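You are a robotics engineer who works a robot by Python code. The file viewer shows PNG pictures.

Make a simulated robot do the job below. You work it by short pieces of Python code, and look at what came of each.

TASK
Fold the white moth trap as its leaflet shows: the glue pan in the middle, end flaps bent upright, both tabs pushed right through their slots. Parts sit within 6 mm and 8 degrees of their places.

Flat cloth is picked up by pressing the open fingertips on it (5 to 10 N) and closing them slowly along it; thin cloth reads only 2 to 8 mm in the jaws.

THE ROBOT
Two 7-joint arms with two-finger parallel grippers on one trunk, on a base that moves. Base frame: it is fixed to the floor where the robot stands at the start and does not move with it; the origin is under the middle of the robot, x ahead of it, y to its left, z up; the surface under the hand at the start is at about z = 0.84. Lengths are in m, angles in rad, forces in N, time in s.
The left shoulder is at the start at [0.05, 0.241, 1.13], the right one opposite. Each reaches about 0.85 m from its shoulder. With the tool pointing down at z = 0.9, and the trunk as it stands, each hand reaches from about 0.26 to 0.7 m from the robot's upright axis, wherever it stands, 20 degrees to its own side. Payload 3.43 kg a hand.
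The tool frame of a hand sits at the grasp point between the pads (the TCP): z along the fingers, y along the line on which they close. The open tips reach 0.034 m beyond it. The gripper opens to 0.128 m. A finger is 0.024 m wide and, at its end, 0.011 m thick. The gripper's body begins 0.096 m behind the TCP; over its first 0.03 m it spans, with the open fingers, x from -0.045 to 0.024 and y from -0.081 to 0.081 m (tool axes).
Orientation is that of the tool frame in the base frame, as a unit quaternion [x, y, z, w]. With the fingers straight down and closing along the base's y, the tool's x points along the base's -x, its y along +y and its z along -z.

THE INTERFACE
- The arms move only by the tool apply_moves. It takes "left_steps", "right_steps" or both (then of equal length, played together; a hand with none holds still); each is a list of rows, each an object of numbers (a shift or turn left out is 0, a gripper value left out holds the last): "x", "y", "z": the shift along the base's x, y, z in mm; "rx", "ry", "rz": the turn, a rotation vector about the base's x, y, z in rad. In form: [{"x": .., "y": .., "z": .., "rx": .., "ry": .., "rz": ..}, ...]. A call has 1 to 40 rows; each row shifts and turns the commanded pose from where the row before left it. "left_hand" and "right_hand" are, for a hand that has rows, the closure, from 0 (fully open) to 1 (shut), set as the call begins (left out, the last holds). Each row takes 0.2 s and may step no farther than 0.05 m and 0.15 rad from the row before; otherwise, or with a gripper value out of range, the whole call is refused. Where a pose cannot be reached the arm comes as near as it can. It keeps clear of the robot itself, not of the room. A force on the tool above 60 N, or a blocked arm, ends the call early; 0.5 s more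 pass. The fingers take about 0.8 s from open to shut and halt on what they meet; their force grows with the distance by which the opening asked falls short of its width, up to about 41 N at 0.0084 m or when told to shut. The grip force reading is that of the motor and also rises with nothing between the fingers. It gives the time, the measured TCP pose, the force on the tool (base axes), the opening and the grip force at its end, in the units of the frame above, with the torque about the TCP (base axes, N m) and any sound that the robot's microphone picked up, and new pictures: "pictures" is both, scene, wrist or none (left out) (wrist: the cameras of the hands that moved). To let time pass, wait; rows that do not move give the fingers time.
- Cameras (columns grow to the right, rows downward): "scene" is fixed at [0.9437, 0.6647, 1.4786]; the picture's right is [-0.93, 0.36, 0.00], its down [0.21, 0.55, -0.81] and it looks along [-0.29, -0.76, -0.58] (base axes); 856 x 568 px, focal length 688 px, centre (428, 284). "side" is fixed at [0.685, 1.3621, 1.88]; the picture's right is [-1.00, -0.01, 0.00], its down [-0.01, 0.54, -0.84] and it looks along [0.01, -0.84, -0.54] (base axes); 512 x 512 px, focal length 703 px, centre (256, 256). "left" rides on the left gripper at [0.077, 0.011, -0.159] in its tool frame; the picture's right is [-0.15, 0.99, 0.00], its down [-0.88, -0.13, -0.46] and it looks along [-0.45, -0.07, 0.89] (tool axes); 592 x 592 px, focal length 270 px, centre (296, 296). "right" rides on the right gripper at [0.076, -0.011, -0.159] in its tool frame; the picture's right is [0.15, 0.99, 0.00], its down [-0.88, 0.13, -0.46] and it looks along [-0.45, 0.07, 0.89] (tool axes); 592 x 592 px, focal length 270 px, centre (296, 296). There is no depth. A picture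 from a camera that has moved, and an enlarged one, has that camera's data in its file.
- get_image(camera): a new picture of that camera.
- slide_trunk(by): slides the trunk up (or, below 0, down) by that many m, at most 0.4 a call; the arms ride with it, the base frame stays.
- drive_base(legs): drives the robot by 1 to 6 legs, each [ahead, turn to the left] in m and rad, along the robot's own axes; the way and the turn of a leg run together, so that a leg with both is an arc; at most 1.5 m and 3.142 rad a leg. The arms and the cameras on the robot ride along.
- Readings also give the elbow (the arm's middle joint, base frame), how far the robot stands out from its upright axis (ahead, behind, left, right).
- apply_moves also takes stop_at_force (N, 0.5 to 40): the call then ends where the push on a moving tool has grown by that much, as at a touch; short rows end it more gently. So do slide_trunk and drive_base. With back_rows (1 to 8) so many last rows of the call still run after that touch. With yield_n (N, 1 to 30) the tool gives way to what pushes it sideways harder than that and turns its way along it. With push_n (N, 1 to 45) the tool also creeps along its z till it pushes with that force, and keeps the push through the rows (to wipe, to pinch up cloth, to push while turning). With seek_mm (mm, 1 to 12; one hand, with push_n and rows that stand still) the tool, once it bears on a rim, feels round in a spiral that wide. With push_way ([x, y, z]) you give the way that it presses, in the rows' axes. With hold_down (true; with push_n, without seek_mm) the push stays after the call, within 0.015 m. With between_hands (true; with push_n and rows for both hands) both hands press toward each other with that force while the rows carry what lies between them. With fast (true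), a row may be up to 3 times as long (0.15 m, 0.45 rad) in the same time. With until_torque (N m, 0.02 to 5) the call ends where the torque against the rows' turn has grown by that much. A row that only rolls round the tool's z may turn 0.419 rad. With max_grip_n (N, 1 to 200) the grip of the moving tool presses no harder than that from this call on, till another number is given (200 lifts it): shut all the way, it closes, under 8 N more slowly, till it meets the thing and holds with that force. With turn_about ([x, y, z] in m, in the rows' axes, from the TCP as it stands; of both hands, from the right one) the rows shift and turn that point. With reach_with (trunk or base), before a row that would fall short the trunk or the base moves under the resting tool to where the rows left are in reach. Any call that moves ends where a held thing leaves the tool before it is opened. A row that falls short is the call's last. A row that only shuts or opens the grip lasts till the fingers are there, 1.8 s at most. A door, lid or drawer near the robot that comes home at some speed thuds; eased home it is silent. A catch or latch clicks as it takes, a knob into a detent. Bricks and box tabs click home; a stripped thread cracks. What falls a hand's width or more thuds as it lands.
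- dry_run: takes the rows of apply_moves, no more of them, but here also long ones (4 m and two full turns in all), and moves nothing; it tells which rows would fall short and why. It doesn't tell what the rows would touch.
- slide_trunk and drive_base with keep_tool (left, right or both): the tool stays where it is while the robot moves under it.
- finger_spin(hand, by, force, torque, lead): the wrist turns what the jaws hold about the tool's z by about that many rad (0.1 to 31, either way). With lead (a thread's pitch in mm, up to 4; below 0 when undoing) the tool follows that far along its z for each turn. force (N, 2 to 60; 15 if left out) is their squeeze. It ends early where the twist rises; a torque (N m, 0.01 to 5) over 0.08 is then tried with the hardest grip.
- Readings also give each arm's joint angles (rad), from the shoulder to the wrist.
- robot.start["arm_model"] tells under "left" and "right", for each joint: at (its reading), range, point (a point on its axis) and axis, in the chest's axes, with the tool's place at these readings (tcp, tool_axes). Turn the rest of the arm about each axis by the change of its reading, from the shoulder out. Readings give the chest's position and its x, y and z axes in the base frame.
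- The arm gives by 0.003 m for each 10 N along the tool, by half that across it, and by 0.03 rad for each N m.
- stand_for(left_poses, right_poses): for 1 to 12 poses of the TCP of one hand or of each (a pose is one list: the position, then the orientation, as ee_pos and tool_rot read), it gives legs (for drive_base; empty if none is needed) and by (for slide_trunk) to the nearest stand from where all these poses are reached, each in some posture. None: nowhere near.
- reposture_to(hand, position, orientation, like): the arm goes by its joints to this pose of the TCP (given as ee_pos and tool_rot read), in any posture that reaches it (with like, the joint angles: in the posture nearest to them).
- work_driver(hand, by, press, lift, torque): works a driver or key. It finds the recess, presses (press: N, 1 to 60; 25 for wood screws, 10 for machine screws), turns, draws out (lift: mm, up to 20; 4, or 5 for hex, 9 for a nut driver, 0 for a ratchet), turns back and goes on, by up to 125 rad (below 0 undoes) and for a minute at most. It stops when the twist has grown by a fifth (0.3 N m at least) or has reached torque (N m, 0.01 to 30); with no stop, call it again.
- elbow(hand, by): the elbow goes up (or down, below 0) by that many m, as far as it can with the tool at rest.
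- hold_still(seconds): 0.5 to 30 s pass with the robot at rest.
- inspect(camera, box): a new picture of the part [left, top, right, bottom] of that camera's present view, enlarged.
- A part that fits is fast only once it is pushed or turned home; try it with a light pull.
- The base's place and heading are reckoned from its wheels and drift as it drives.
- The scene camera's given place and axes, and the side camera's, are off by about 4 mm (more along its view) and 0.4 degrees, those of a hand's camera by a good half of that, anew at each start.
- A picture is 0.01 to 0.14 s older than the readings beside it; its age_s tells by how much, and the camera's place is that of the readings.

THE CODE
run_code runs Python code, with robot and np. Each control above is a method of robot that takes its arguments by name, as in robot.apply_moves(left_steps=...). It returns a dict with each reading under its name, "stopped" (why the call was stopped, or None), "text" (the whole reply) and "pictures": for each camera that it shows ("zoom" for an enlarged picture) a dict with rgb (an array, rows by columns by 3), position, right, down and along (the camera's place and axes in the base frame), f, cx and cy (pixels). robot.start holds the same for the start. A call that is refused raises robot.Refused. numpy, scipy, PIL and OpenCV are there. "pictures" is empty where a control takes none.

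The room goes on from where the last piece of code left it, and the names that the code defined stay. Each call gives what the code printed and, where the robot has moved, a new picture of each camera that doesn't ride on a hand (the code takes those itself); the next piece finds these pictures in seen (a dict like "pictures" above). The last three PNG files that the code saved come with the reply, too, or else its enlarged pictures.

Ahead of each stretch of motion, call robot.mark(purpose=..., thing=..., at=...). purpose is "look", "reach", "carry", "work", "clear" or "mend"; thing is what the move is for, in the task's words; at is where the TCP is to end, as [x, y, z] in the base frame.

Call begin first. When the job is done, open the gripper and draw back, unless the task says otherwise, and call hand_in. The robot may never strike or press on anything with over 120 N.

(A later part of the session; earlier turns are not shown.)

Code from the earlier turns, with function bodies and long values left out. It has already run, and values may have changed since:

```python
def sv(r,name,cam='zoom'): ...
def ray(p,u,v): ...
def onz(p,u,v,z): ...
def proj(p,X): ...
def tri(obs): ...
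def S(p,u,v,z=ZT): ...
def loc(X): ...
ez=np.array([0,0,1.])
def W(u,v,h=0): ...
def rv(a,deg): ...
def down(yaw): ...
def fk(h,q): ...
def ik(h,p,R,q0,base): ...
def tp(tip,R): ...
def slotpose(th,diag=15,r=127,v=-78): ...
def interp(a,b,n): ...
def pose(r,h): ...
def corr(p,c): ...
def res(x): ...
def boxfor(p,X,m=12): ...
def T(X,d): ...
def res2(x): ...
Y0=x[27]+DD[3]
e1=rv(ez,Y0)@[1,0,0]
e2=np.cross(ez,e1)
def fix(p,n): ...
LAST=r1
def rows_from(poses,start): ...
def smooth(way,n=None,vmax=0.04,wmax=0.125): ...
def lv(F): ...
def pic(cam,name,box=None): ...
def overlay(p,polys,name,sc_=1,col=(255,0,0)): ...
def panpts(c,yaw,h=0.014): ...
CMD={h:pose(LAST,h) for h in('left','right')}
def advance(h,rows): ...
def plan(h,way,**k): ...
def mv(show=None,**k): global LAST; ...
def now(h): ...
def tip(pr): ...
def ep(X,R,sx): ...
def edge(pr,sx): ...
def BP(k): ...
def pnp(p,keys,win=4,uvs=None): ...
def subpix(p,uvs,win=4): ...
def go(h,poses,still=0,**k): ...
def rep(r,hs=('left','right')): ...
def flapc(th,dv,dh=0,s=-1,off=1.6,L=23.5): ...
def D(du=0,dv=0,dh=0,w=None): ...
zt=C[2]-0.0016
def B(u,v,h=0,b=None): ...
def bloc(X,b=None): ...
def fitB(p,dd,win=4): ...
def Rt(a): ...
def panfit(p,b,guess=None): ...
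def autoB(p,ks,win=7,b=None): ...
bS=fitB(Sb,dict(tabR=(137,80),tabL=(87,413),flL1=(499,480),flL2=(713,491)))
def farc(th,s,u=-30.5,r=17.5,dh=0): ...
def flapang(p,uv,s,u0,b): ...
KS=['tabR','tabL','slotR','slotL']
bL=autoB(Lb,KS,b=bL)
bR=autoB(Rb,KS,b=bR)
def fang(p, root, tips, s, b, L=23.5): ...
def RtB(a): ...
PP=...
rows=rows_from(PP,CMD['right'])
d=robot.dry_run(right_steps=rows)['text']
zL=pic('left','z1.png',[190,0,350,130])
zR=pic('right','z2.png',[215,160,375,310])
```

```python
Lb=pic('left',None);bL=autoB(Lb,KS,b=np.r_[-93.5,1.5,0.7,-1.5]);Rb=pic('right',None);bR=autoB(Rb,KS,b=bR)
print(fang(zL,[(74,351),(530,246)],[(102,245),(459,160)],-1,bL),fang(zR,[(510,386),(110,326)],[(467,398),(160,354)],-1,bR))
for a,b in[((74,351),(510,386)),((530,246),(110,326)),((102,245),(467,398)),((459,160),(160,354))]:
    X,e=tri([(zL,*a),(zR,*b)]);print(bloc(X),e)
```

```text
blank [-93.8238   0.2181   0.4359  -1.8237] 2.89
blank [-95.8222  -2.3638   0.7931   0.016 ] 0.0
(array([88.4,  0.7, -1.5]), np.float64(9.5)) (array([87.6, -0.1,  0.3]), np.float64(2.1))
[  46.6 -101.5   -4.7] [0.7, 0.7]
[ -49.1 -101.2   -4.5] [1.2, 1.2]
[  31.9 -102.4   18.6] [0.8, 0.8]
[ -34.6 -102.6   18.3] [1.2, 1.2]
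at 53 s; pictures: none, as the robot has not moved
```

```python
BL=np.array([-95.6,-2.2,0.8]);CMD['right']=now('right');print(bloc(CMD['right'][0]+CMD['right'][1]@[.012,0,.034]))
RRh=rv(e2,0.2)@RtB(24)
t=ep(B(4.5,-50,2),RRh,-1)
robot.mark(purpose='reach',thing='moth trap floor (hold it down)',at=t[0].tolist())
rows=plan('right',[ep(B(0,-100,33),RtB(14),-1),ep(B(4,-62,29),RtB(22),-1),ep(B(4.5,-51,17),RRh,-1),t],n=9,vmax=0.012)
d=robot.dry_run(right_steps=rows)['text'];print(d)
if 'every row' in d:
    r=mv(right_steps=rows,right_hand=0.405)
    Lb=pic('left','z1.png');Rb=pic('right','z2.png')
```

```text
[ -2.5 -98.   34.7]
every row is in reach
t 54.9 stopped: None ['left_still pressing with: 10']
  left tip [-89.   42.    4.4] cmd [-86.8  38.8   5.2] F [0.76 0.27 8.7 ] mean None T [ 0.01 -0.05 -0.02] w 0.0755 0.0 zax [-0.009 -0.376 -0.927]
  right tip [-90.2 -40.7   4.6] cmd [-90.5 -41.2   6.9] F [-1.21  0.18  4.  ] mean None T [ 0.   -0.08 -0.01] w 0.0765 0.1 zax [-0.011  0.406 -0.914]
at 55 s; pictures: scene, side, z1.png, z2.png
```

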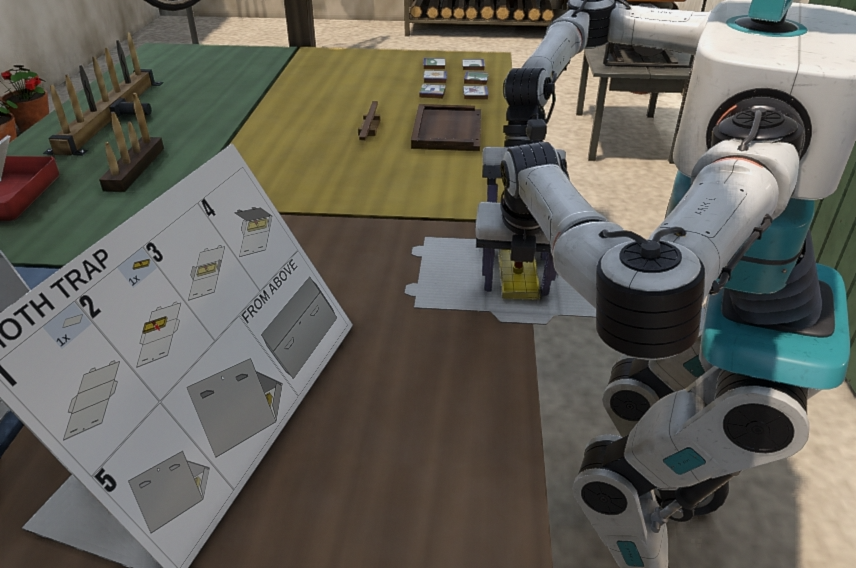

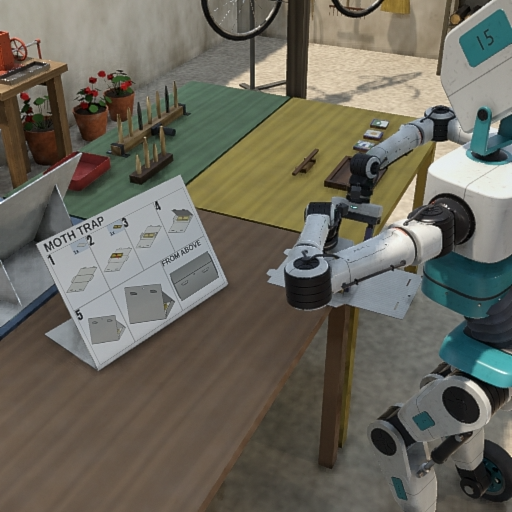

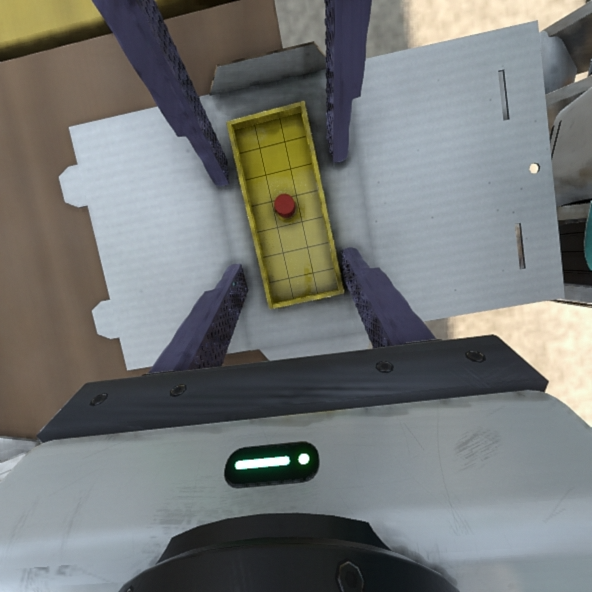

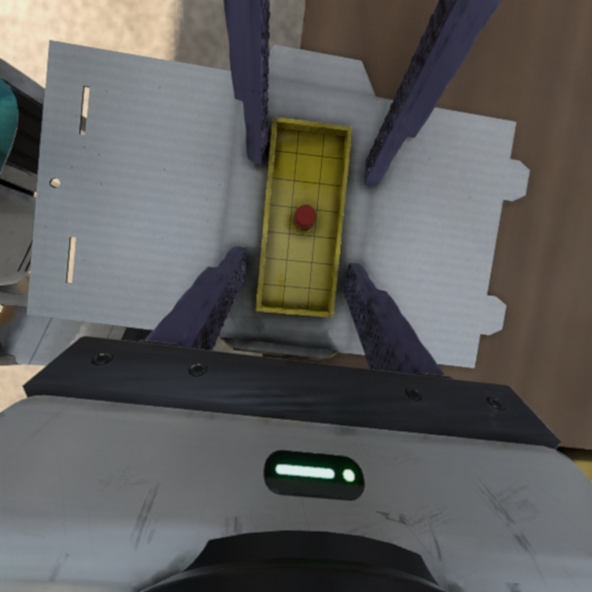

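```python
r=mv(right_steps=[{}]*2,push_n=10,push_way=[0,0,-1],hold_down=True)
Lb=pic('left',None);bL=autoB(Lb,KS,b=bL);BL=bL[:3].copy()
def LtB(a): return rv(ez,BL[2])@rv(e1,-a)@down(Y0+90)
p,R=now('left');CMD['left']=(p-0.0025*ez,R)
t=ep(B(-34,140,-9),LtB(45),1)
robot.mark(purpose='reach',thing='left end flap',at=t[0].tolist())
r=go('left',[(p+0.004*ez-0.001*e1,R),(p+0.015*ez+0.004*e2-0.002*e1,R),(p+0.024*ez+0.016*e2-0.004*e1,rv(e1,-2)@R)])
rows=plan('left',[ep(B(-18,115,36),LtB(36),1),ep(B(-34,142,24),LtB(44),1),t],n=11,vmax=0.02)
d=robot.dry_run(left_steps=rows)['text'];print(d)
if 'every row' in d:
    r=mv(left_steps=rows,left_hand=1.0,max_grip_n=200)
    Lb=pic('left','z1.png');Rb=pic('right','z2.png');Sb=pic('scene','z3.png',[460,265,600,365])
```

```text
t 55.6 stopped: None ['left_still pressing with: 10', 'right_still pressing with: 10']
  left tip [-89.1  42.1   4.3] cmd [-86.8  38.8   5.2] F [ 1.09  3.44 12.4 ] mean [0.9  0.73 8.85] T [ 0.12 -0.11  0.01] w 0.0755 0.1 zax [-0.009 -0.376 -0.927]
  right tip [-90.1 -40.6   4.3] cmd [-90.1 -40.6   4.3] F [-0.28 -2.59  8.7 ] mean [-1.45 -2.06  6.6 ] T [-0.07 -0.06 -0.01] w 0.076 0.0 zax [-0.006  0.407 -0.913]
blank [-93.1891   0.1877   0.6238  -2.3596] 5.81
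t 57.2 stopped: None ['right_still pressing with: 10']
  left tip [-92.2  54.6  27.4] cmd [-91.5  56.6  29.1] F [-0.49  0.54 -0.2 ] mean None T [-0.    0.01 -0.01] w 0.0756 0.1 zax [-0.012 -0.404 -0.915]
  right tip [-90.  -40.5   4.3] cmd [-90.1 -40.6   4.3] F [ 0.12 -2.5  10.2 ] mean None T [-0.06 -0.06 -0.03] w 0.076 0.1 zax [-0.007  0.408 -0.913]
every row is in reach
t 59.9 stopped: None ['right_still pressing with: 10']
  left tip [-132.2  148.5  -21.1] cmd [-128.8  148.3  -17.5] F [0.18 0.76 0.1 ] mean None T [-0.   -0.02  0.04] w 0.0 32.5 zax [ 0.004 -0.707 -0.707]
  right tip [-89.9 -40.3   4.3] cmd [-90.1 -40.6   4.3] F [-1.71 -1.96  9.9 ] mean None T [-0.05 -0.05  0.  ] w 0.076 0.0 zax [-0.006  0.409 -0.912]
at 60 s; pictures: scene, side, z1.png, z2.png, z3.png
```

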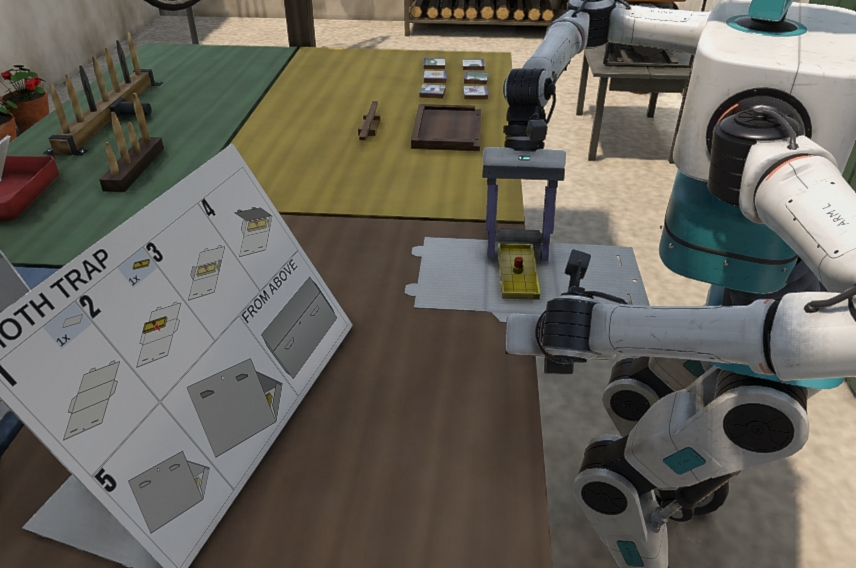

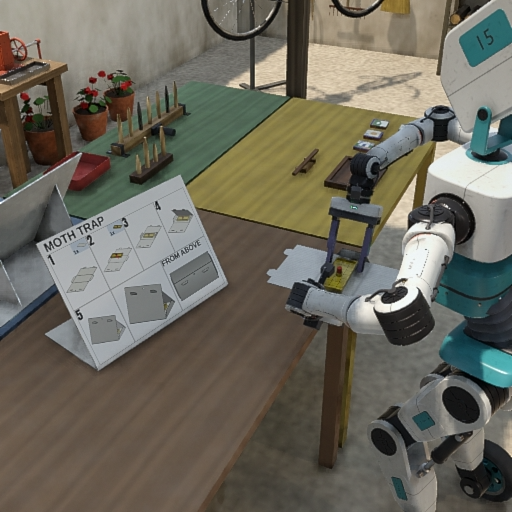

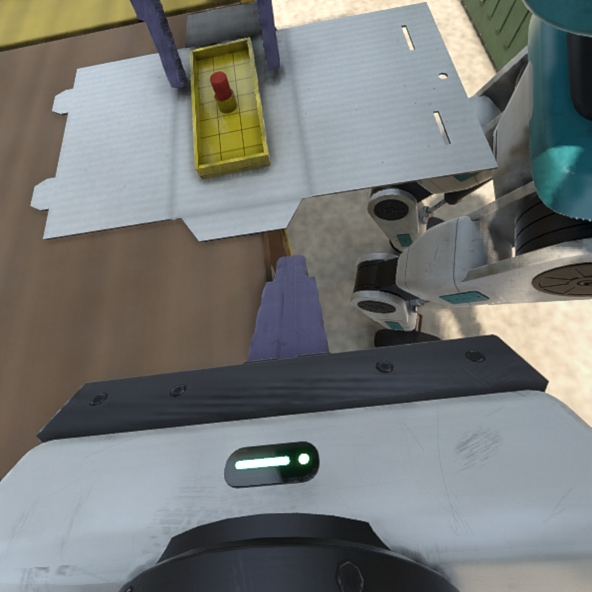

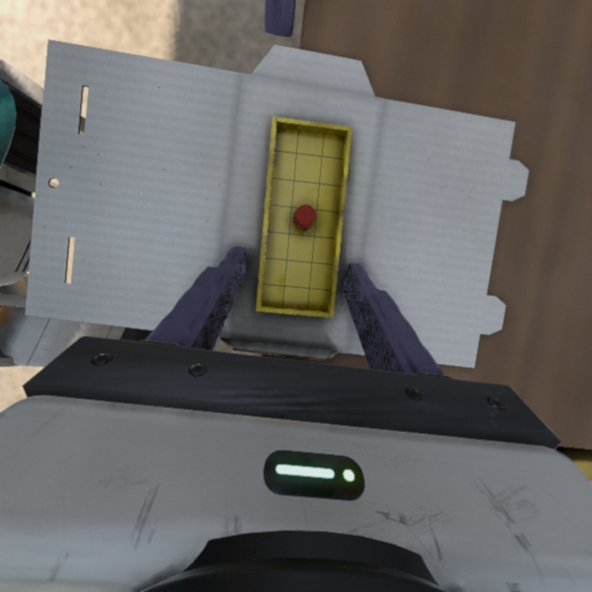

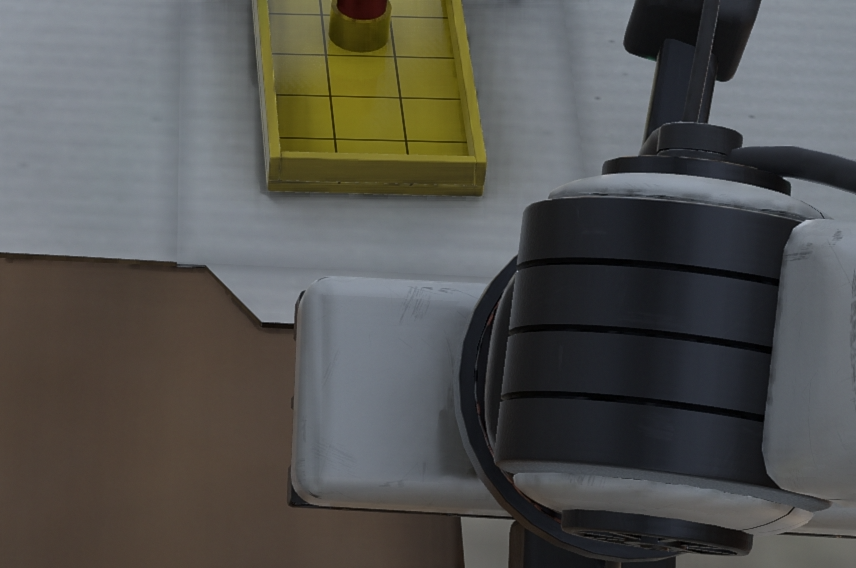

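```python
bL=fitB(Lb,dict(tabR=(77,68),tabL=(43,238),slotL=(497,166),flL1=(199,240),flL2=(286,227),fL0=(181,217),fL3=(301,198)))
bR=fitB(Rb,dict(tabR=(476,368),tabL=(516,121),slotR=(26,314),slotL=(49,41),flL1=(360,60),flL2=(274,45)));panfit(Rb,bR)
BL=bL[:3].copy();CMD['left']=now('left');p,R=CMD['left'];print(bloc(p+R@[.012,0,.034]),'table',bloc(onz(Lb,263,250,zt+bL[3]/1000)))
dh=bL[3]
seq=[(-18,-30.5,45),(0,-30.5,45),(18,-30.5,43),(36,-30.5,39),(54,-30.5,34),(72,-28,28),(90,-22,22),(106,-15,16),(121,-8,11),(135,-3,7),(147,0,5),(156,0,4),(162,0,4)]
PP=[ep(B(-33,132,dh-9.5),LtB(45),1),ep(B(-30.5,122,dh-9),LtB(45),1)]+[ep(farc(t,1,u,17,dh),LtB(a),1) for t,u,a in seq]
rows=rows_from(PP,CMD['left']);print(robot.dry_run(left_steps=rows)['text'],LAST['left_joint angles'])
```

```text
blank [-94.1443  -0.23     0.8908  -0.7592] 2.23
blank [-95.1646  -0.2678   0.8173   0.0041] 1.4
pan 4.9 -2.8 size 59.0 141.2 ang 2.4
[-33.9 141.7 -10.7] table [-14.8 138.   -2.4]
left hand would fall short: row 9 (row 9: joint 4 at its end (1 is at the shoulder); short by 0.005 m and 0.052 rad; another posture of the arm reaches the last pose; with reach_with the robot looks for a place from which the rows are in reach) [1.44, 2.068, -1.967, 2.269, -0.983, 0.867, -1.485]
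at 60 s; pictures: scene, side
```

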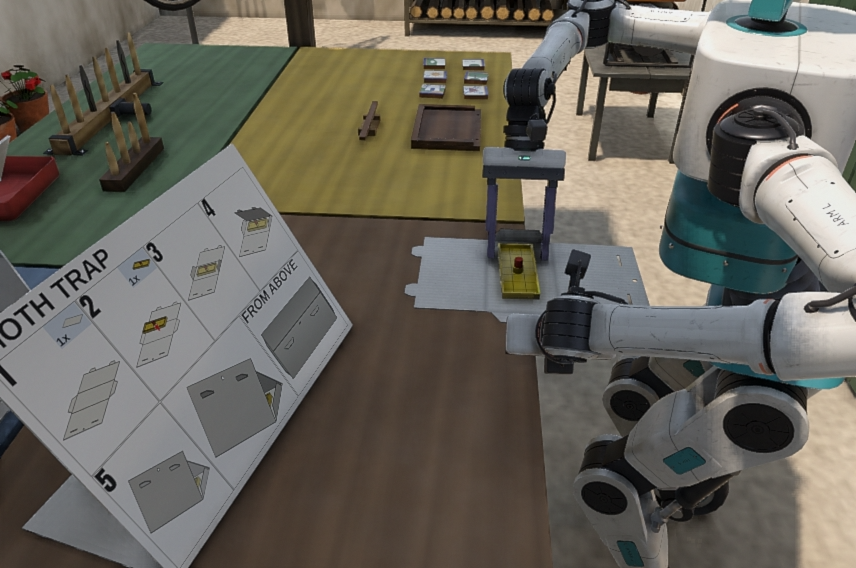

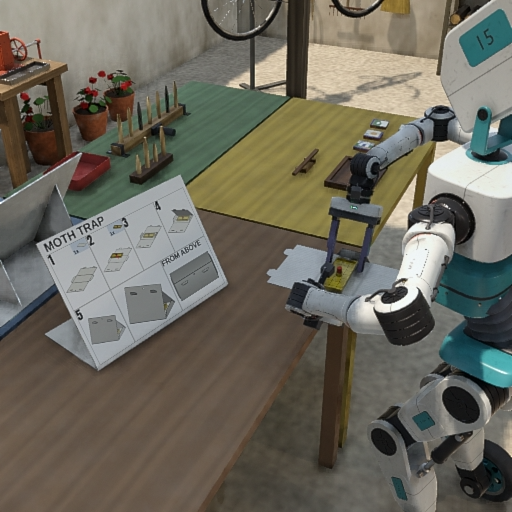

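```python
seq=[(-18,-30,45,0),(0,-30,45,0),(18,-30,43,0),(36,-30,39,1),(54,-28,35,2),(72,-22,30,3),(90,-14,24,3),(106,-6,18,2.5),(121,0,12,1.5),(135,4,8,0.5),(147,5,5,0),(156,5,4,0),(162,5,4,0)]
PP=[ep(B(-32.5,132,dh-9.5),LtB(45),1),ep(B(-30,122,dh-9),LtB(45),1)]+[ep(farc(t,1,u,17,dh),rv(e2,l)@LtB(a),1) for t,u,a,l in seq]
rows=rows_from(PP,CMD['left']);d=robot.dry_run(left_steps=rows)['text'];print(d)
if 'every row' in d:
    robot.mark(purpose='work',thing='left end flap',at=PP[-1][0].tolist())
    r=go('left',PP)
    zR=pic('right','z1.png',[235,0,395,140]);zL=pic('left','z2.png',[210,190,370,340]);Lb=pic('left','z3.png')
```

```text
every row is in reach
t 63.1 stopped: None ['right_still pressing with: 10']
  left tip [-90.6  95.1   2. ] cmd [-90.6  96.2   3.6] F [0.4  0.54 0.8 ] mean None T [ 0.02 -0.    0.  ] w 0.0 31.7 zax [ 0.004 -0.075 -0.997]
  right tip [-91.  -40.7   4.2] cmd [-90.1 -40.6   4.3] F [-0.59 -1.29 11.  ] mean None T [-0.   -0.04 -0.07] w 0.076 0.1 zax [-0.005  0.411 -0.912]
at 63 s; pictures: scene, side, z1.png, z2.png, z3.png
```

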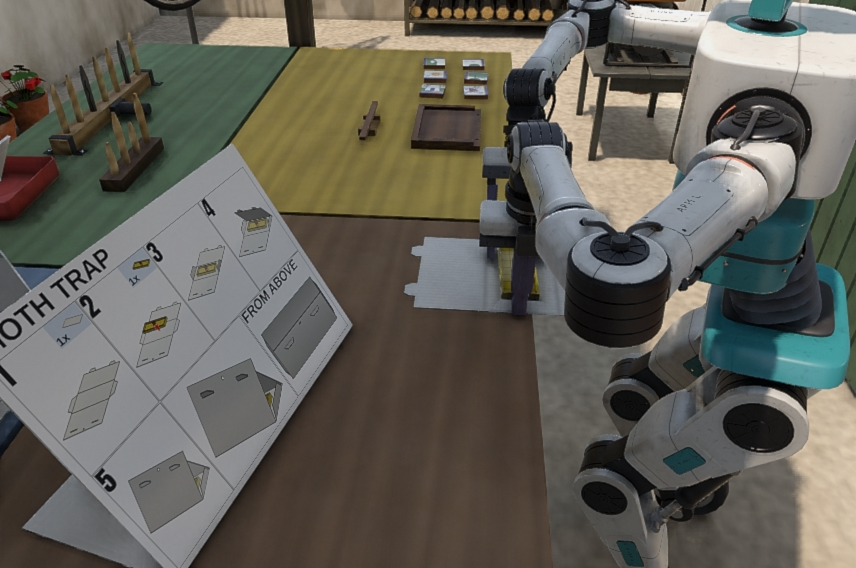

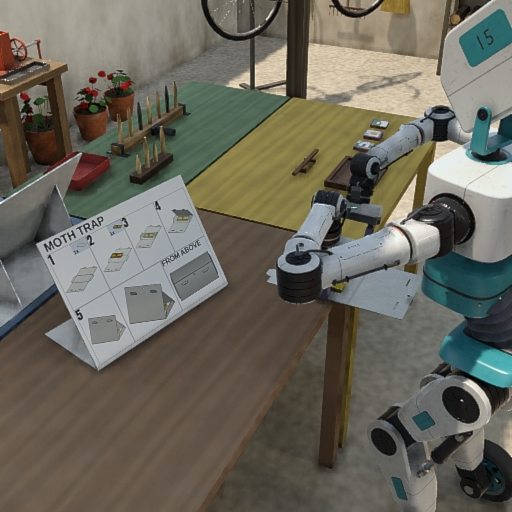

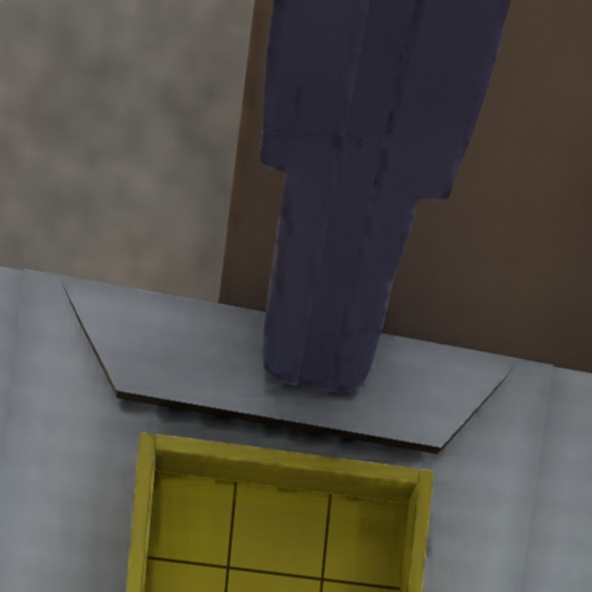

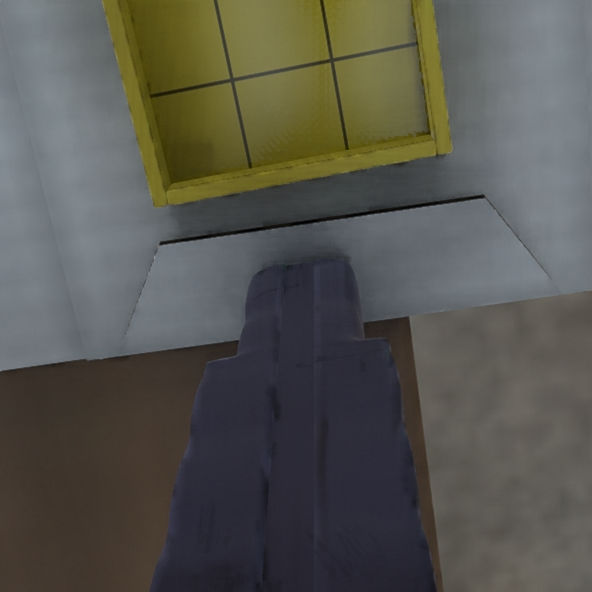

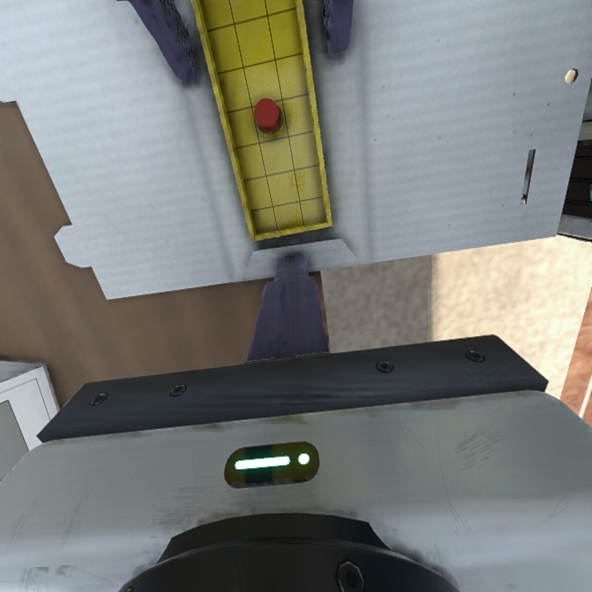

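```python
Rb=pic('right',None);bR=autoB(Rb,KS,b=bR)
a,_=fang(zR,[(520,360),(59,275)],[(441,447),(117,391)],1,bR);print('bent',a,_)
dz=float(np.clip((173-a[0])*0.3,0,2.6));print(dz)
p,R=CMD['left']
r=go('left',[(p-ez*dz/1000,R)],still=2,show=['left'])
zR=pic('right','z1.png',[235,0,395,140])
robot.mark(purpose='clear',thing='left end flap',at=ep(B(10,100,32),LtB(4),1)[0].tolist())
r=go('left',[ep(farc(150,1,5,17,dh),LtB(4),1),ep(farc(122,1,5,19,dh),LtB(4),1),ep(B(6,99,22),LtB(4),1),ep(B(10,100,33),LtB(4),1)],show=['left'])
zR2=pic('right','z2.png',[235,0,395,140]);zL=pic('left','z3.png',[215,170,375,320])
```

```text
blank [-94.6777  -0.2702   0.6217  -0.1176] 0.96
bent [168.7  -0.1   0.6] 9.0
1.2900000000000034
t 63.8 stopped: None ['right_still pressing with: 10']
  left tip [-90.3  95.5   1.3] cmd [-90.6  96.2   2.3] F [0.99 0.71 2.3 ] mean [ 1.19 -0.02  2.69] T [-0.03 -0.03  0.03] w 0.0 31.8 zax [ 0.004 -0.07  -0.998]
t 65.0 stopped: None ['right_still pressing with: 10']
  left tip [-86.7 111.1  31.1] cmd [-85.9 111.9  32.2] F [ 0.22 -0.22 -0.3 ] mean None T [-0.03  0.01 -0.01] w 0.0 32.0 zax [ 0.002 -0.069 -0.998]
at 65 s; pictures: scene, side, z1.png, z2.png, z3.png
```

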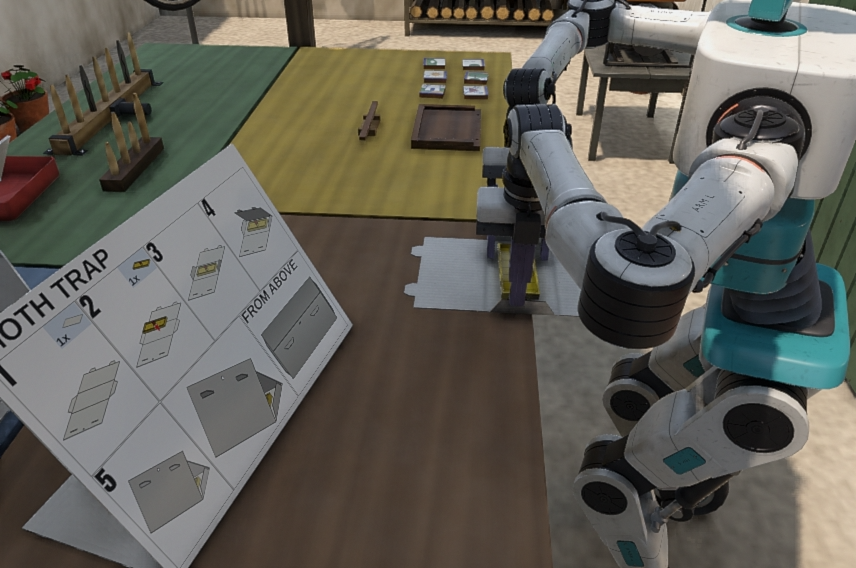

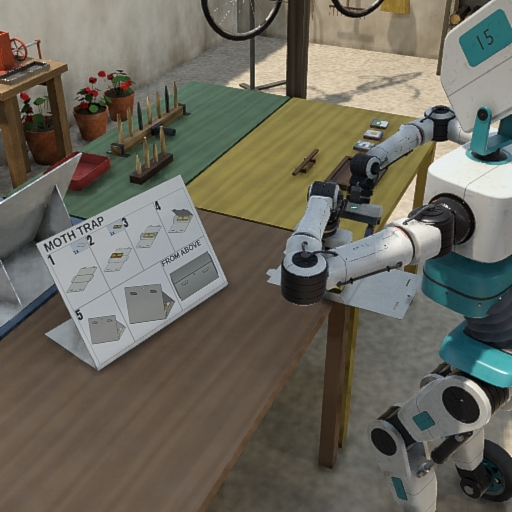

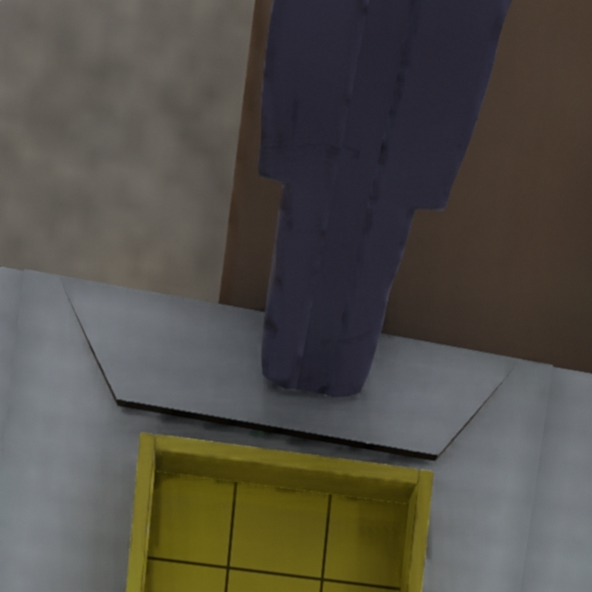

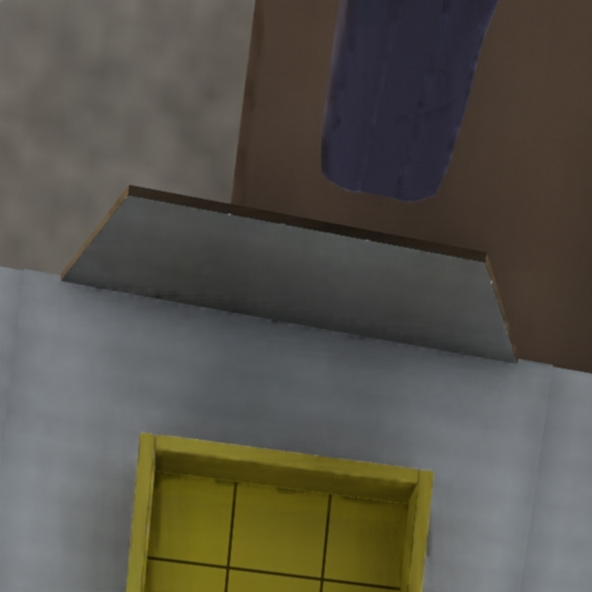

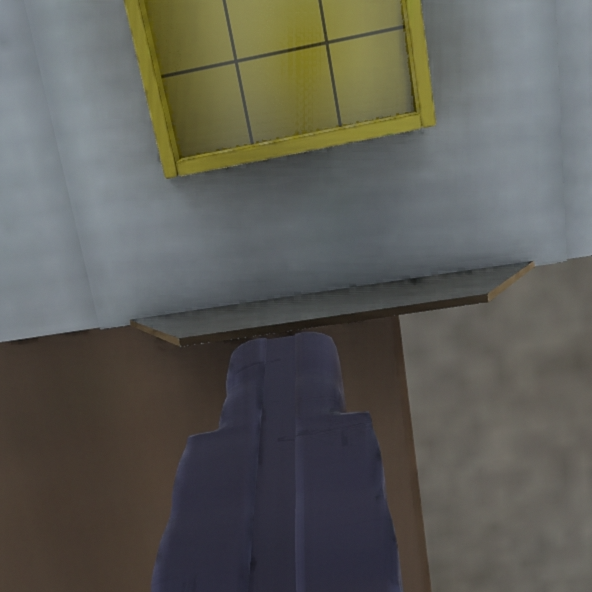

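```python
print('left flap',fang(zR2,[(519,358),(61,276)],[(486,257),(129,190)],1,bR),fang(zL,[(131,322),(534,263)],[(179,342),(488,298)],1,bL))
RT=rv(ez,BL[2])@rv(e2,35)@down(Y0+90)
def epy(X,R=None):
    R=RT if R is None else R
    return X-R@np.array([0,0.011,0.034]),R
t=epy(B(172,10,14.5))
robot.mark(purpose='reach',thing='tab wall of the trap',at=t[0].tolist())
rows=plan('left',[epy(B(70,75,48),rv(e2,-22)@RT),epy(B(160,15,32),rv(e2,-2)@RT),t],n=10,vmax=0.03)
d=robot.dry_run(left_steps=rows)['text'];print(d)
if 'every row' in d:
    r=mv(left_steps=rows)
    ax=rv(ez,1.0)@e2;H=B(-15.3,-50,-1.6,bR);p,R=now('right');CMD['right']=(p,R);R_flat=(p,R)
    PP=[(H+rv(ax,-a)@(p-H),rv(ax,-a)@R) for a in(0.8,2.2,3.8,5.2,6.0)]
    robot.mark(purpose='work',thing='moth trap blank (rock it to lift the tab wall)',at=PP[-1][0].tolist())
    r=go('right',PP,push_n=7,push_way=[0,0,-1],hold_down=True)
    Lb=pic('left','z1.png');Rb=pic('right','z2.png');Sb=pic('scene','z3.png',[360,215,560,335])
```

```text
left flap (array([89.7, -0.1,  0.9]), np.float64(1.6)) (array([88.3,  1.2, -0.5]), np.float64(2.9))
every row is in reach
t 67.5 stopped: None ['right_still pressing with: 10']
  left tip [84.1 12.4  8.1] cmd [86.7 12.6  8.2] F [-0.36  0.27 -1.  ] mean None T [0. 0. 0.] w 0.0 31.8 zax [-0.58  -0.011 -0.814]
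  right tip [-91.  -40.4   4.2] cmd [-90.1 -40.6   4.3] F [ 0.13 -2.06 10.1 ] mean None T [-0.02 -0.04 -0.08] w 0.0764 0.0 zax [-0.005  0.411 -0.912]
t 68.8 stopped: None ['right_still pressing with: 7']
  left tip [85.3 12.3  8.3] cmd [86.7 12.6  8.2] F [-0.31  0.4   0.4 ] mean None T [-0.01 -0.    0.  ] w 0.0 31.3 zax [-0.576 -0.01  -0.817]
  right tip [-91.1 -40.8   7.2] cmd [-91.1 -40.8   7.2] F [ 2.06 -0.32  8.2 ] mean None T [ 0.03  0.06 -0.01] w 0.0764 0.1 zax [ 0.081  0.413 -0.907]
at 69 s; pictures: scene, side, z1.png, z2.png, z3.png
```

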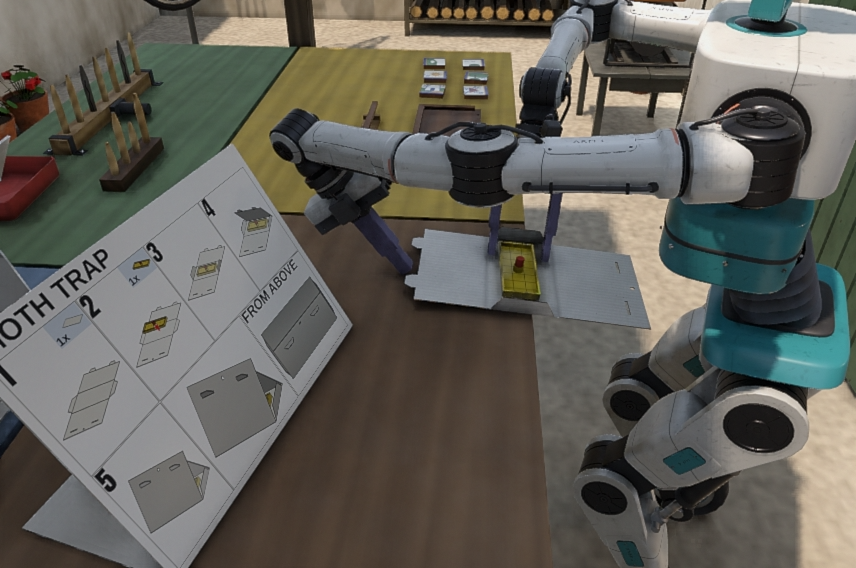

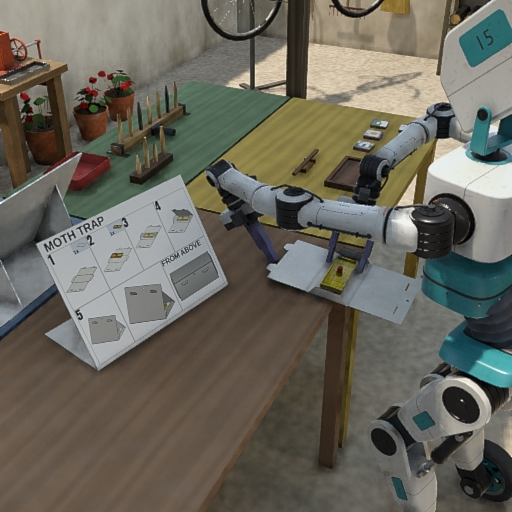

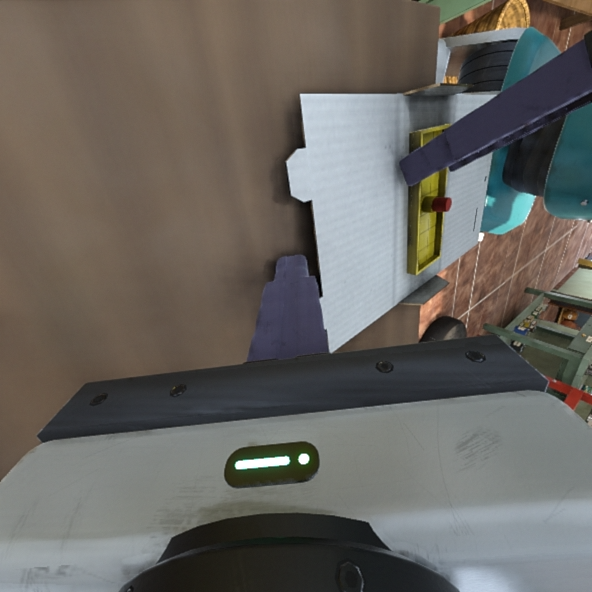

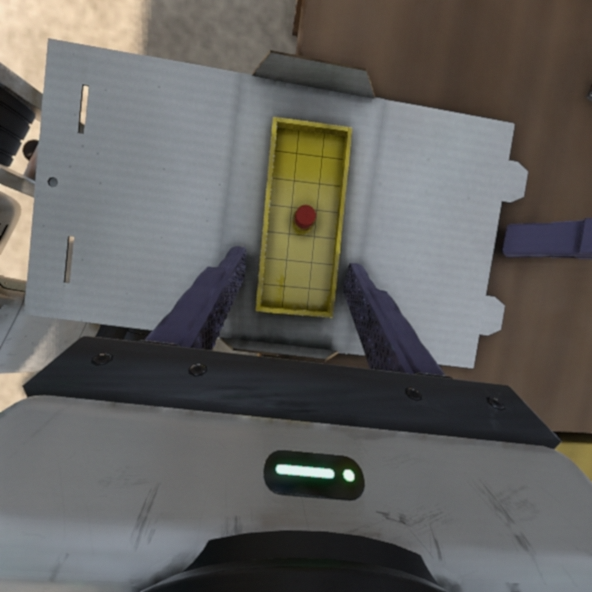

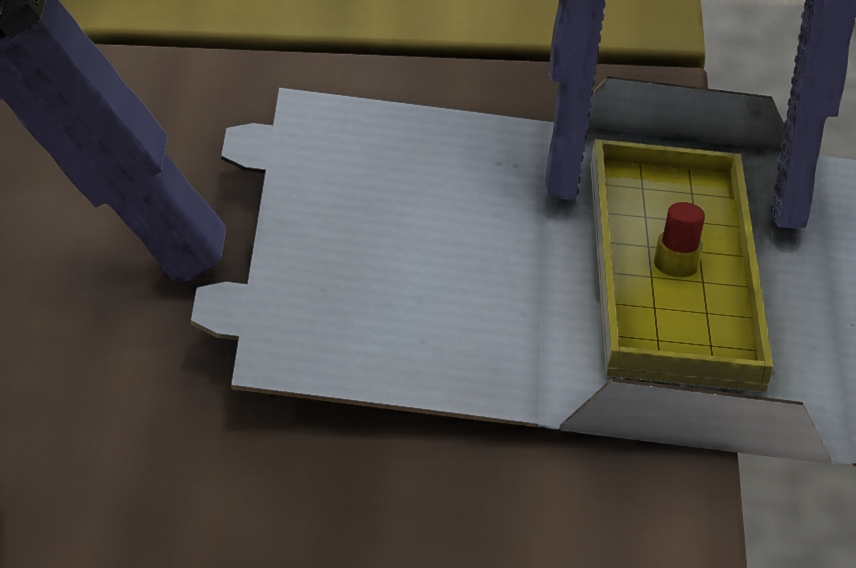

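```python
def onv(p,uv,v,b=None):
    b=BL if b is None else b;n=rv(ez,b[2])@e2;o,d=ray(p,*uv);return o+d*((B(0,v,0,b)-o)@n)/(d@n)
print([ (bloc(tri(o)[0]),tri(o)[1]) for o in([(Sb,279,88),(Lb,301,94)],[(Sb,279,88),(Rb,474,369)],[(Sb,231,385),(Rb,514,122)])])
print(bloc(onv(Sb,(231,385),99.6,bS),bS),bloc(onv(Sb,(279,88),-99.6,bS),bS))
p,R=now('left');print(bloc(p+R@[0,.011,.034]),bloc(p+R@[0,-.011,.034]),bloc(onv(Lb,(301,94),-99.6)))
print(proj(Sb,np.array([p+R@[x,y,.034] for y in(.011,-.011) for x in(.012,-.012)])))
```

```text
[(array([160.7, -99.6,  16.8]), [1.1, 1.1]), (array([ 159.9, -100.6,   17.1]), [0.1, 0.1]), (array([159.8, 100. ,  17.8]), [0.8, 0.8])]
[161.   99.6  16.3] [160.  -99.6  16.3]
[172.4   9.8  14. ] [190.5   9.8   1.4] [159.8 -99.6  14.1]
[[224.8111 229.6681]
 [218.5782 265.8615]
 [177.7702 255.2203]
 [170.7507 291.5868]]
at 69 s; pictures: none, as the robot has not moved
```

```python
p,R=now('right');CMD['right']=(p,R)
r=go('right',[(H+rv(ax,-a)@(p-H),rv(ax,-a)@R) for a in(1.2,2.4)],push_n=7,push_way=[0,0,-1],hold_down=True,show=['right'])
Sb=pic('scene','z1.png',[360,215,560,335]);uv=subpix(Sb,[(231,367)],9)[0];X=bloc(onv(Sb,uv,99.6,bS),bS);print(uv,X)
if 21<X[2]<28:
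    CMD['left']=now('left')
    PP=[epy(B(u,10,h)) for u,h in[(168,14),(161,14),(156,15.5),(153.5,23),(149,34),(143,44),(135.5,53),(129,60),(125,64)]]
    robot.mark(purpose='work',thing='tab wall of the trap',at=PP[-1][0].tolist())
    r=go('left',PP)
    Sb=pic('scene','z2.png',[360,195,560,335]);Rb=pic('right','z3.png')
```

```text
t 69.6 stopped: None ['right_still pressing with: 7']
  right tip [-92.1 -40.4   7.2] cmd [-92.1 -40.4   7.2] F [ 0.94 -0.54  6.1 ] mean None T [ 0.03  0.03 -0.01] w 0.0764 0.1 zax [ 0.124  0.416 -0.901]
[234.1359 366.7836] [159.9  99.6  24.3]
t 71.7 stopped: None ['right_still pressing with: 7']
  left tip [40.2 11.9 56.1] cmd [39.7 11.9 57.7] F [2.02 0.66 0.8 ] mean None T [ 0.01 -0.03  0.02] w 0.0 31.4 zax [-0.572 -0.01  -0.82 ]
  right tip [-93.4 -41.2   6.7] cmd [-92.1 -40.4   7.2] F [-3.76 -1.86  7.3 ] mean None T [-0.07  0.04  0.06] w 0.0763 0.0 zax [ 0.12   0.411 -0.904]
at 72 s; pictures: scene, side, z1.png, z2.png, z3.png
```

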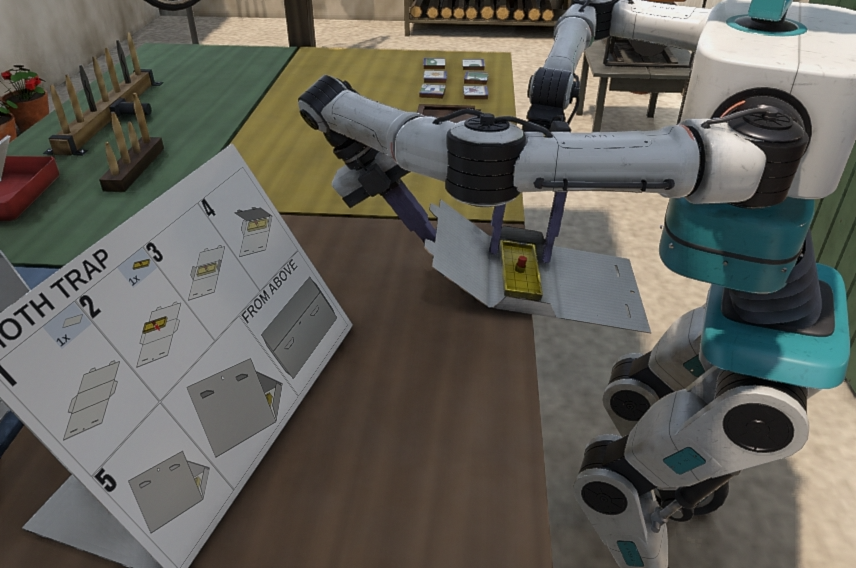

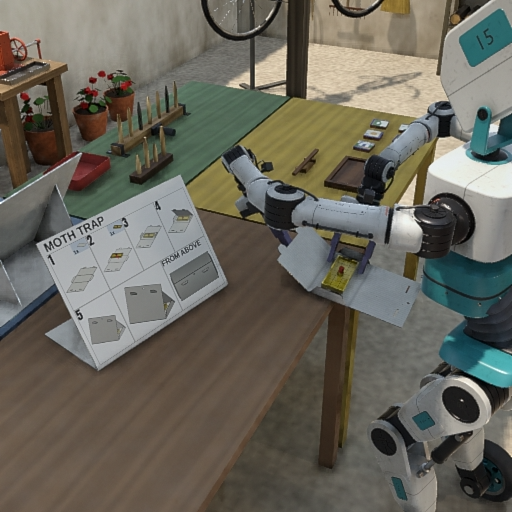

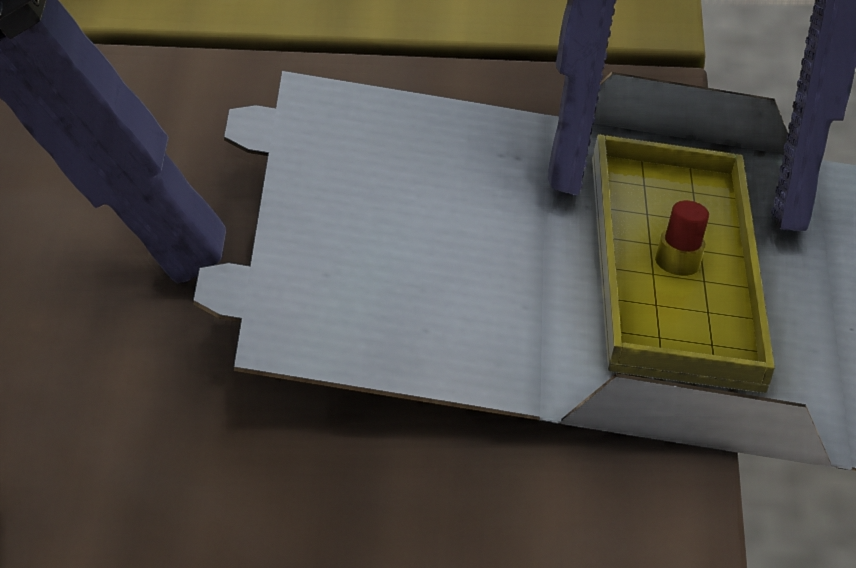

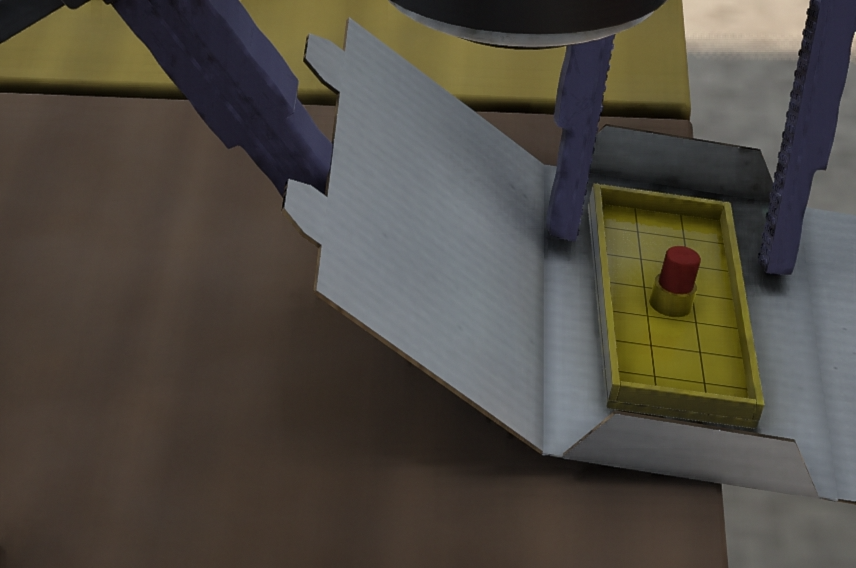

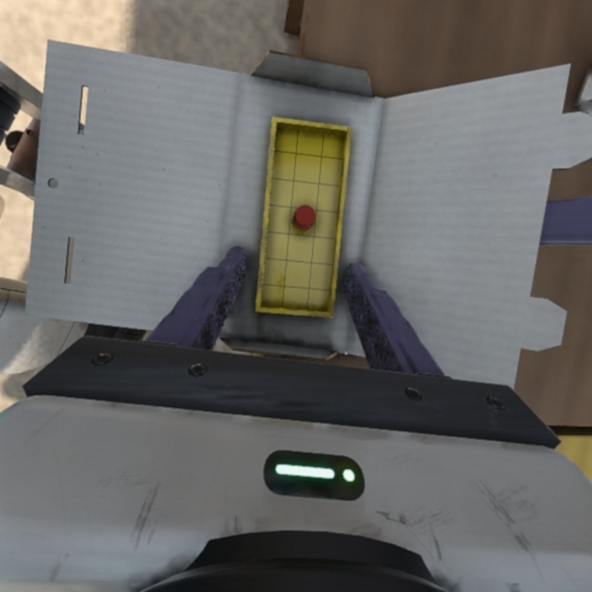

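```python
p,R=now('right');CMD['right']=(p,R)
PP=[(H+rv(ax,a)@(p-H),rv(ax,a)@R) for a in(1.2,3.4,5.8,7.4,8.0)]
pf,Rf_=PP[-1]
PP+=[(pf+e1*s/1000,Rf_) for s in(2,5.5,10,14.5,19,22)]
robot.mark(purpose='work',thing='moth trap blank (slide it back onto the table)',at=(pf+0.05*e1).tolist())
Ra=pic('right',None);uv0=subpix(Ra,[(26,314),(48,40)],5)
r=go('right',PP,push_n=8,push_way=[0,0,-1],hold_down=True)
Sb=pic('scene','z2.png',[360,185,570,325]);Rb=pic('right','z3.png');print(subpix(Rb,uv0,7)-uv0)
```

```text
t 74.3 stopped: None ['right_still pressing with: 8']
  left tip [39.7 11.7 56.3] cmd [39.7 11.9 57.7] F [1.57 0.89 0.1 ] mean None T [ 0.02  0.02 -0.01] w 0.0 31.8 zax [-0.573 -0.013 -0.819]
  right tip [-71.8 -40.2   5.2] cmd [-71.8 -40.2   5.2] F [-4.43 -0.52  9.1 ] mean None T [-0.02  0.01  0.08] w 0.0758 0.0 zax [-0.008  0.41  -0.912]
[[-1.2835 -1.4185]
 [ 0.      0.    ]]
at 74 s; pictures: scene, side, z2.png, z3.png
```

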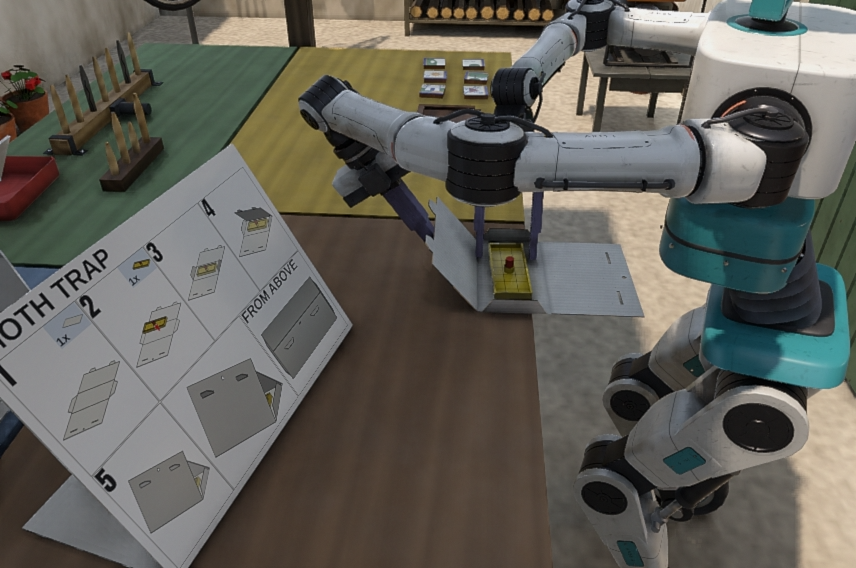

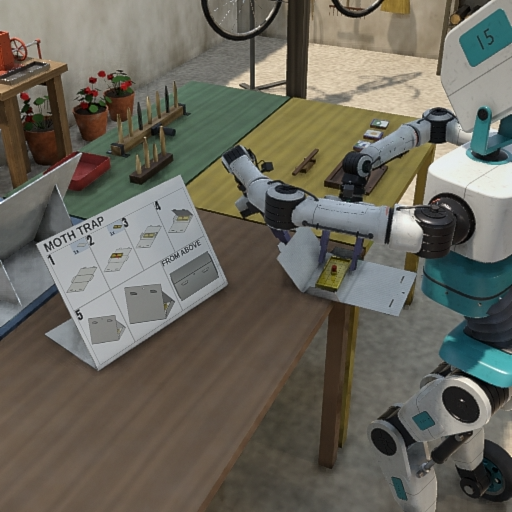

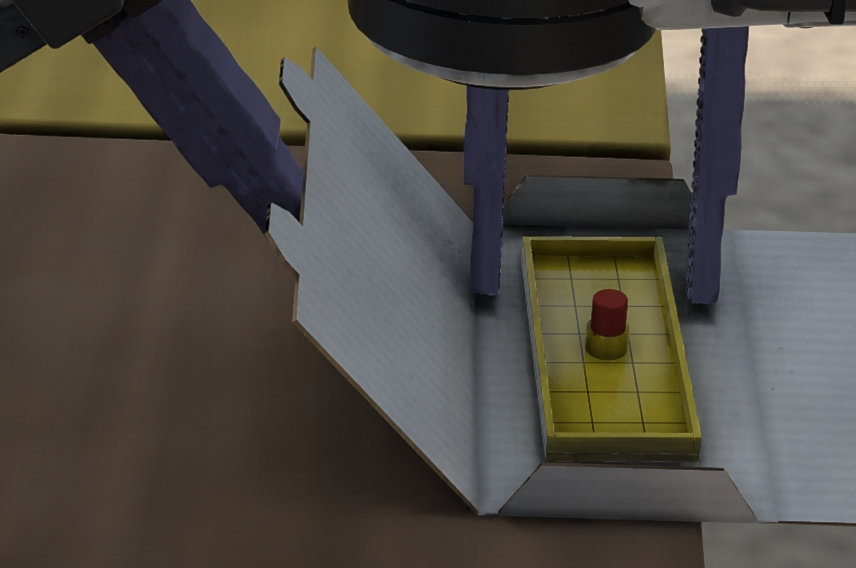

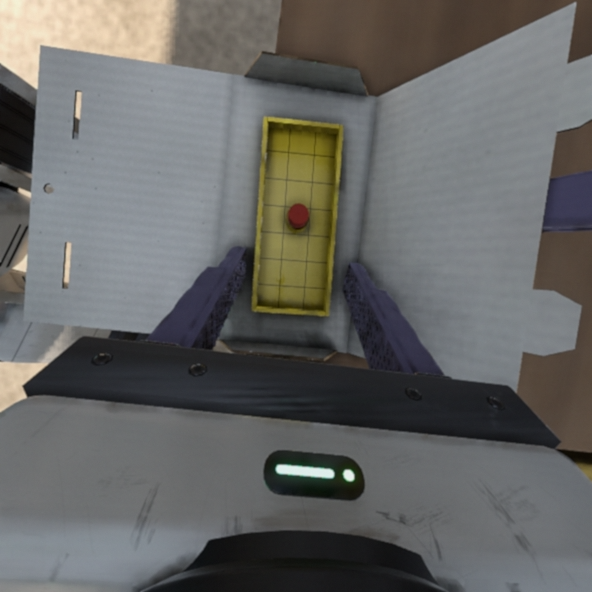

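```python
r=mv(right_steps=[D(s,w=-ez*0.0008*s) for s in(2,4,4.5,4.5,4.5,4.5,4,2.5)],push_n=8,push_way=[0,0,-1],hold_down=True)
Sb=pic('scene','z2.png',[360,185,570,325]);Rb=pic('right','z3.png');Lb=pic('left','z1.png')
```

```text
t 76.4 stopped: None ['right_still pressing with: 8']
  left tip [39.9 11.9 56.2] cmd [39.7 11.9 57.7] F [2.77 0.48 1.3 ] mean None T [-0.   -0.02  0.02] w 0.0 32.0 zax [-0.573 -0.013 -0.819]
  right tip [-41.2 -40.1   5. ] cmd [-41.2 -40.1   5. ] F [-6.93 -0.42  7.  ] mean None T [ 0.02 -0.01  0.09] w 0.0755 0.0 zax [-0.003  0.411 -0.912]
at 76 s; pictures: scene, side, z2.png, z3.png, z1.png
```

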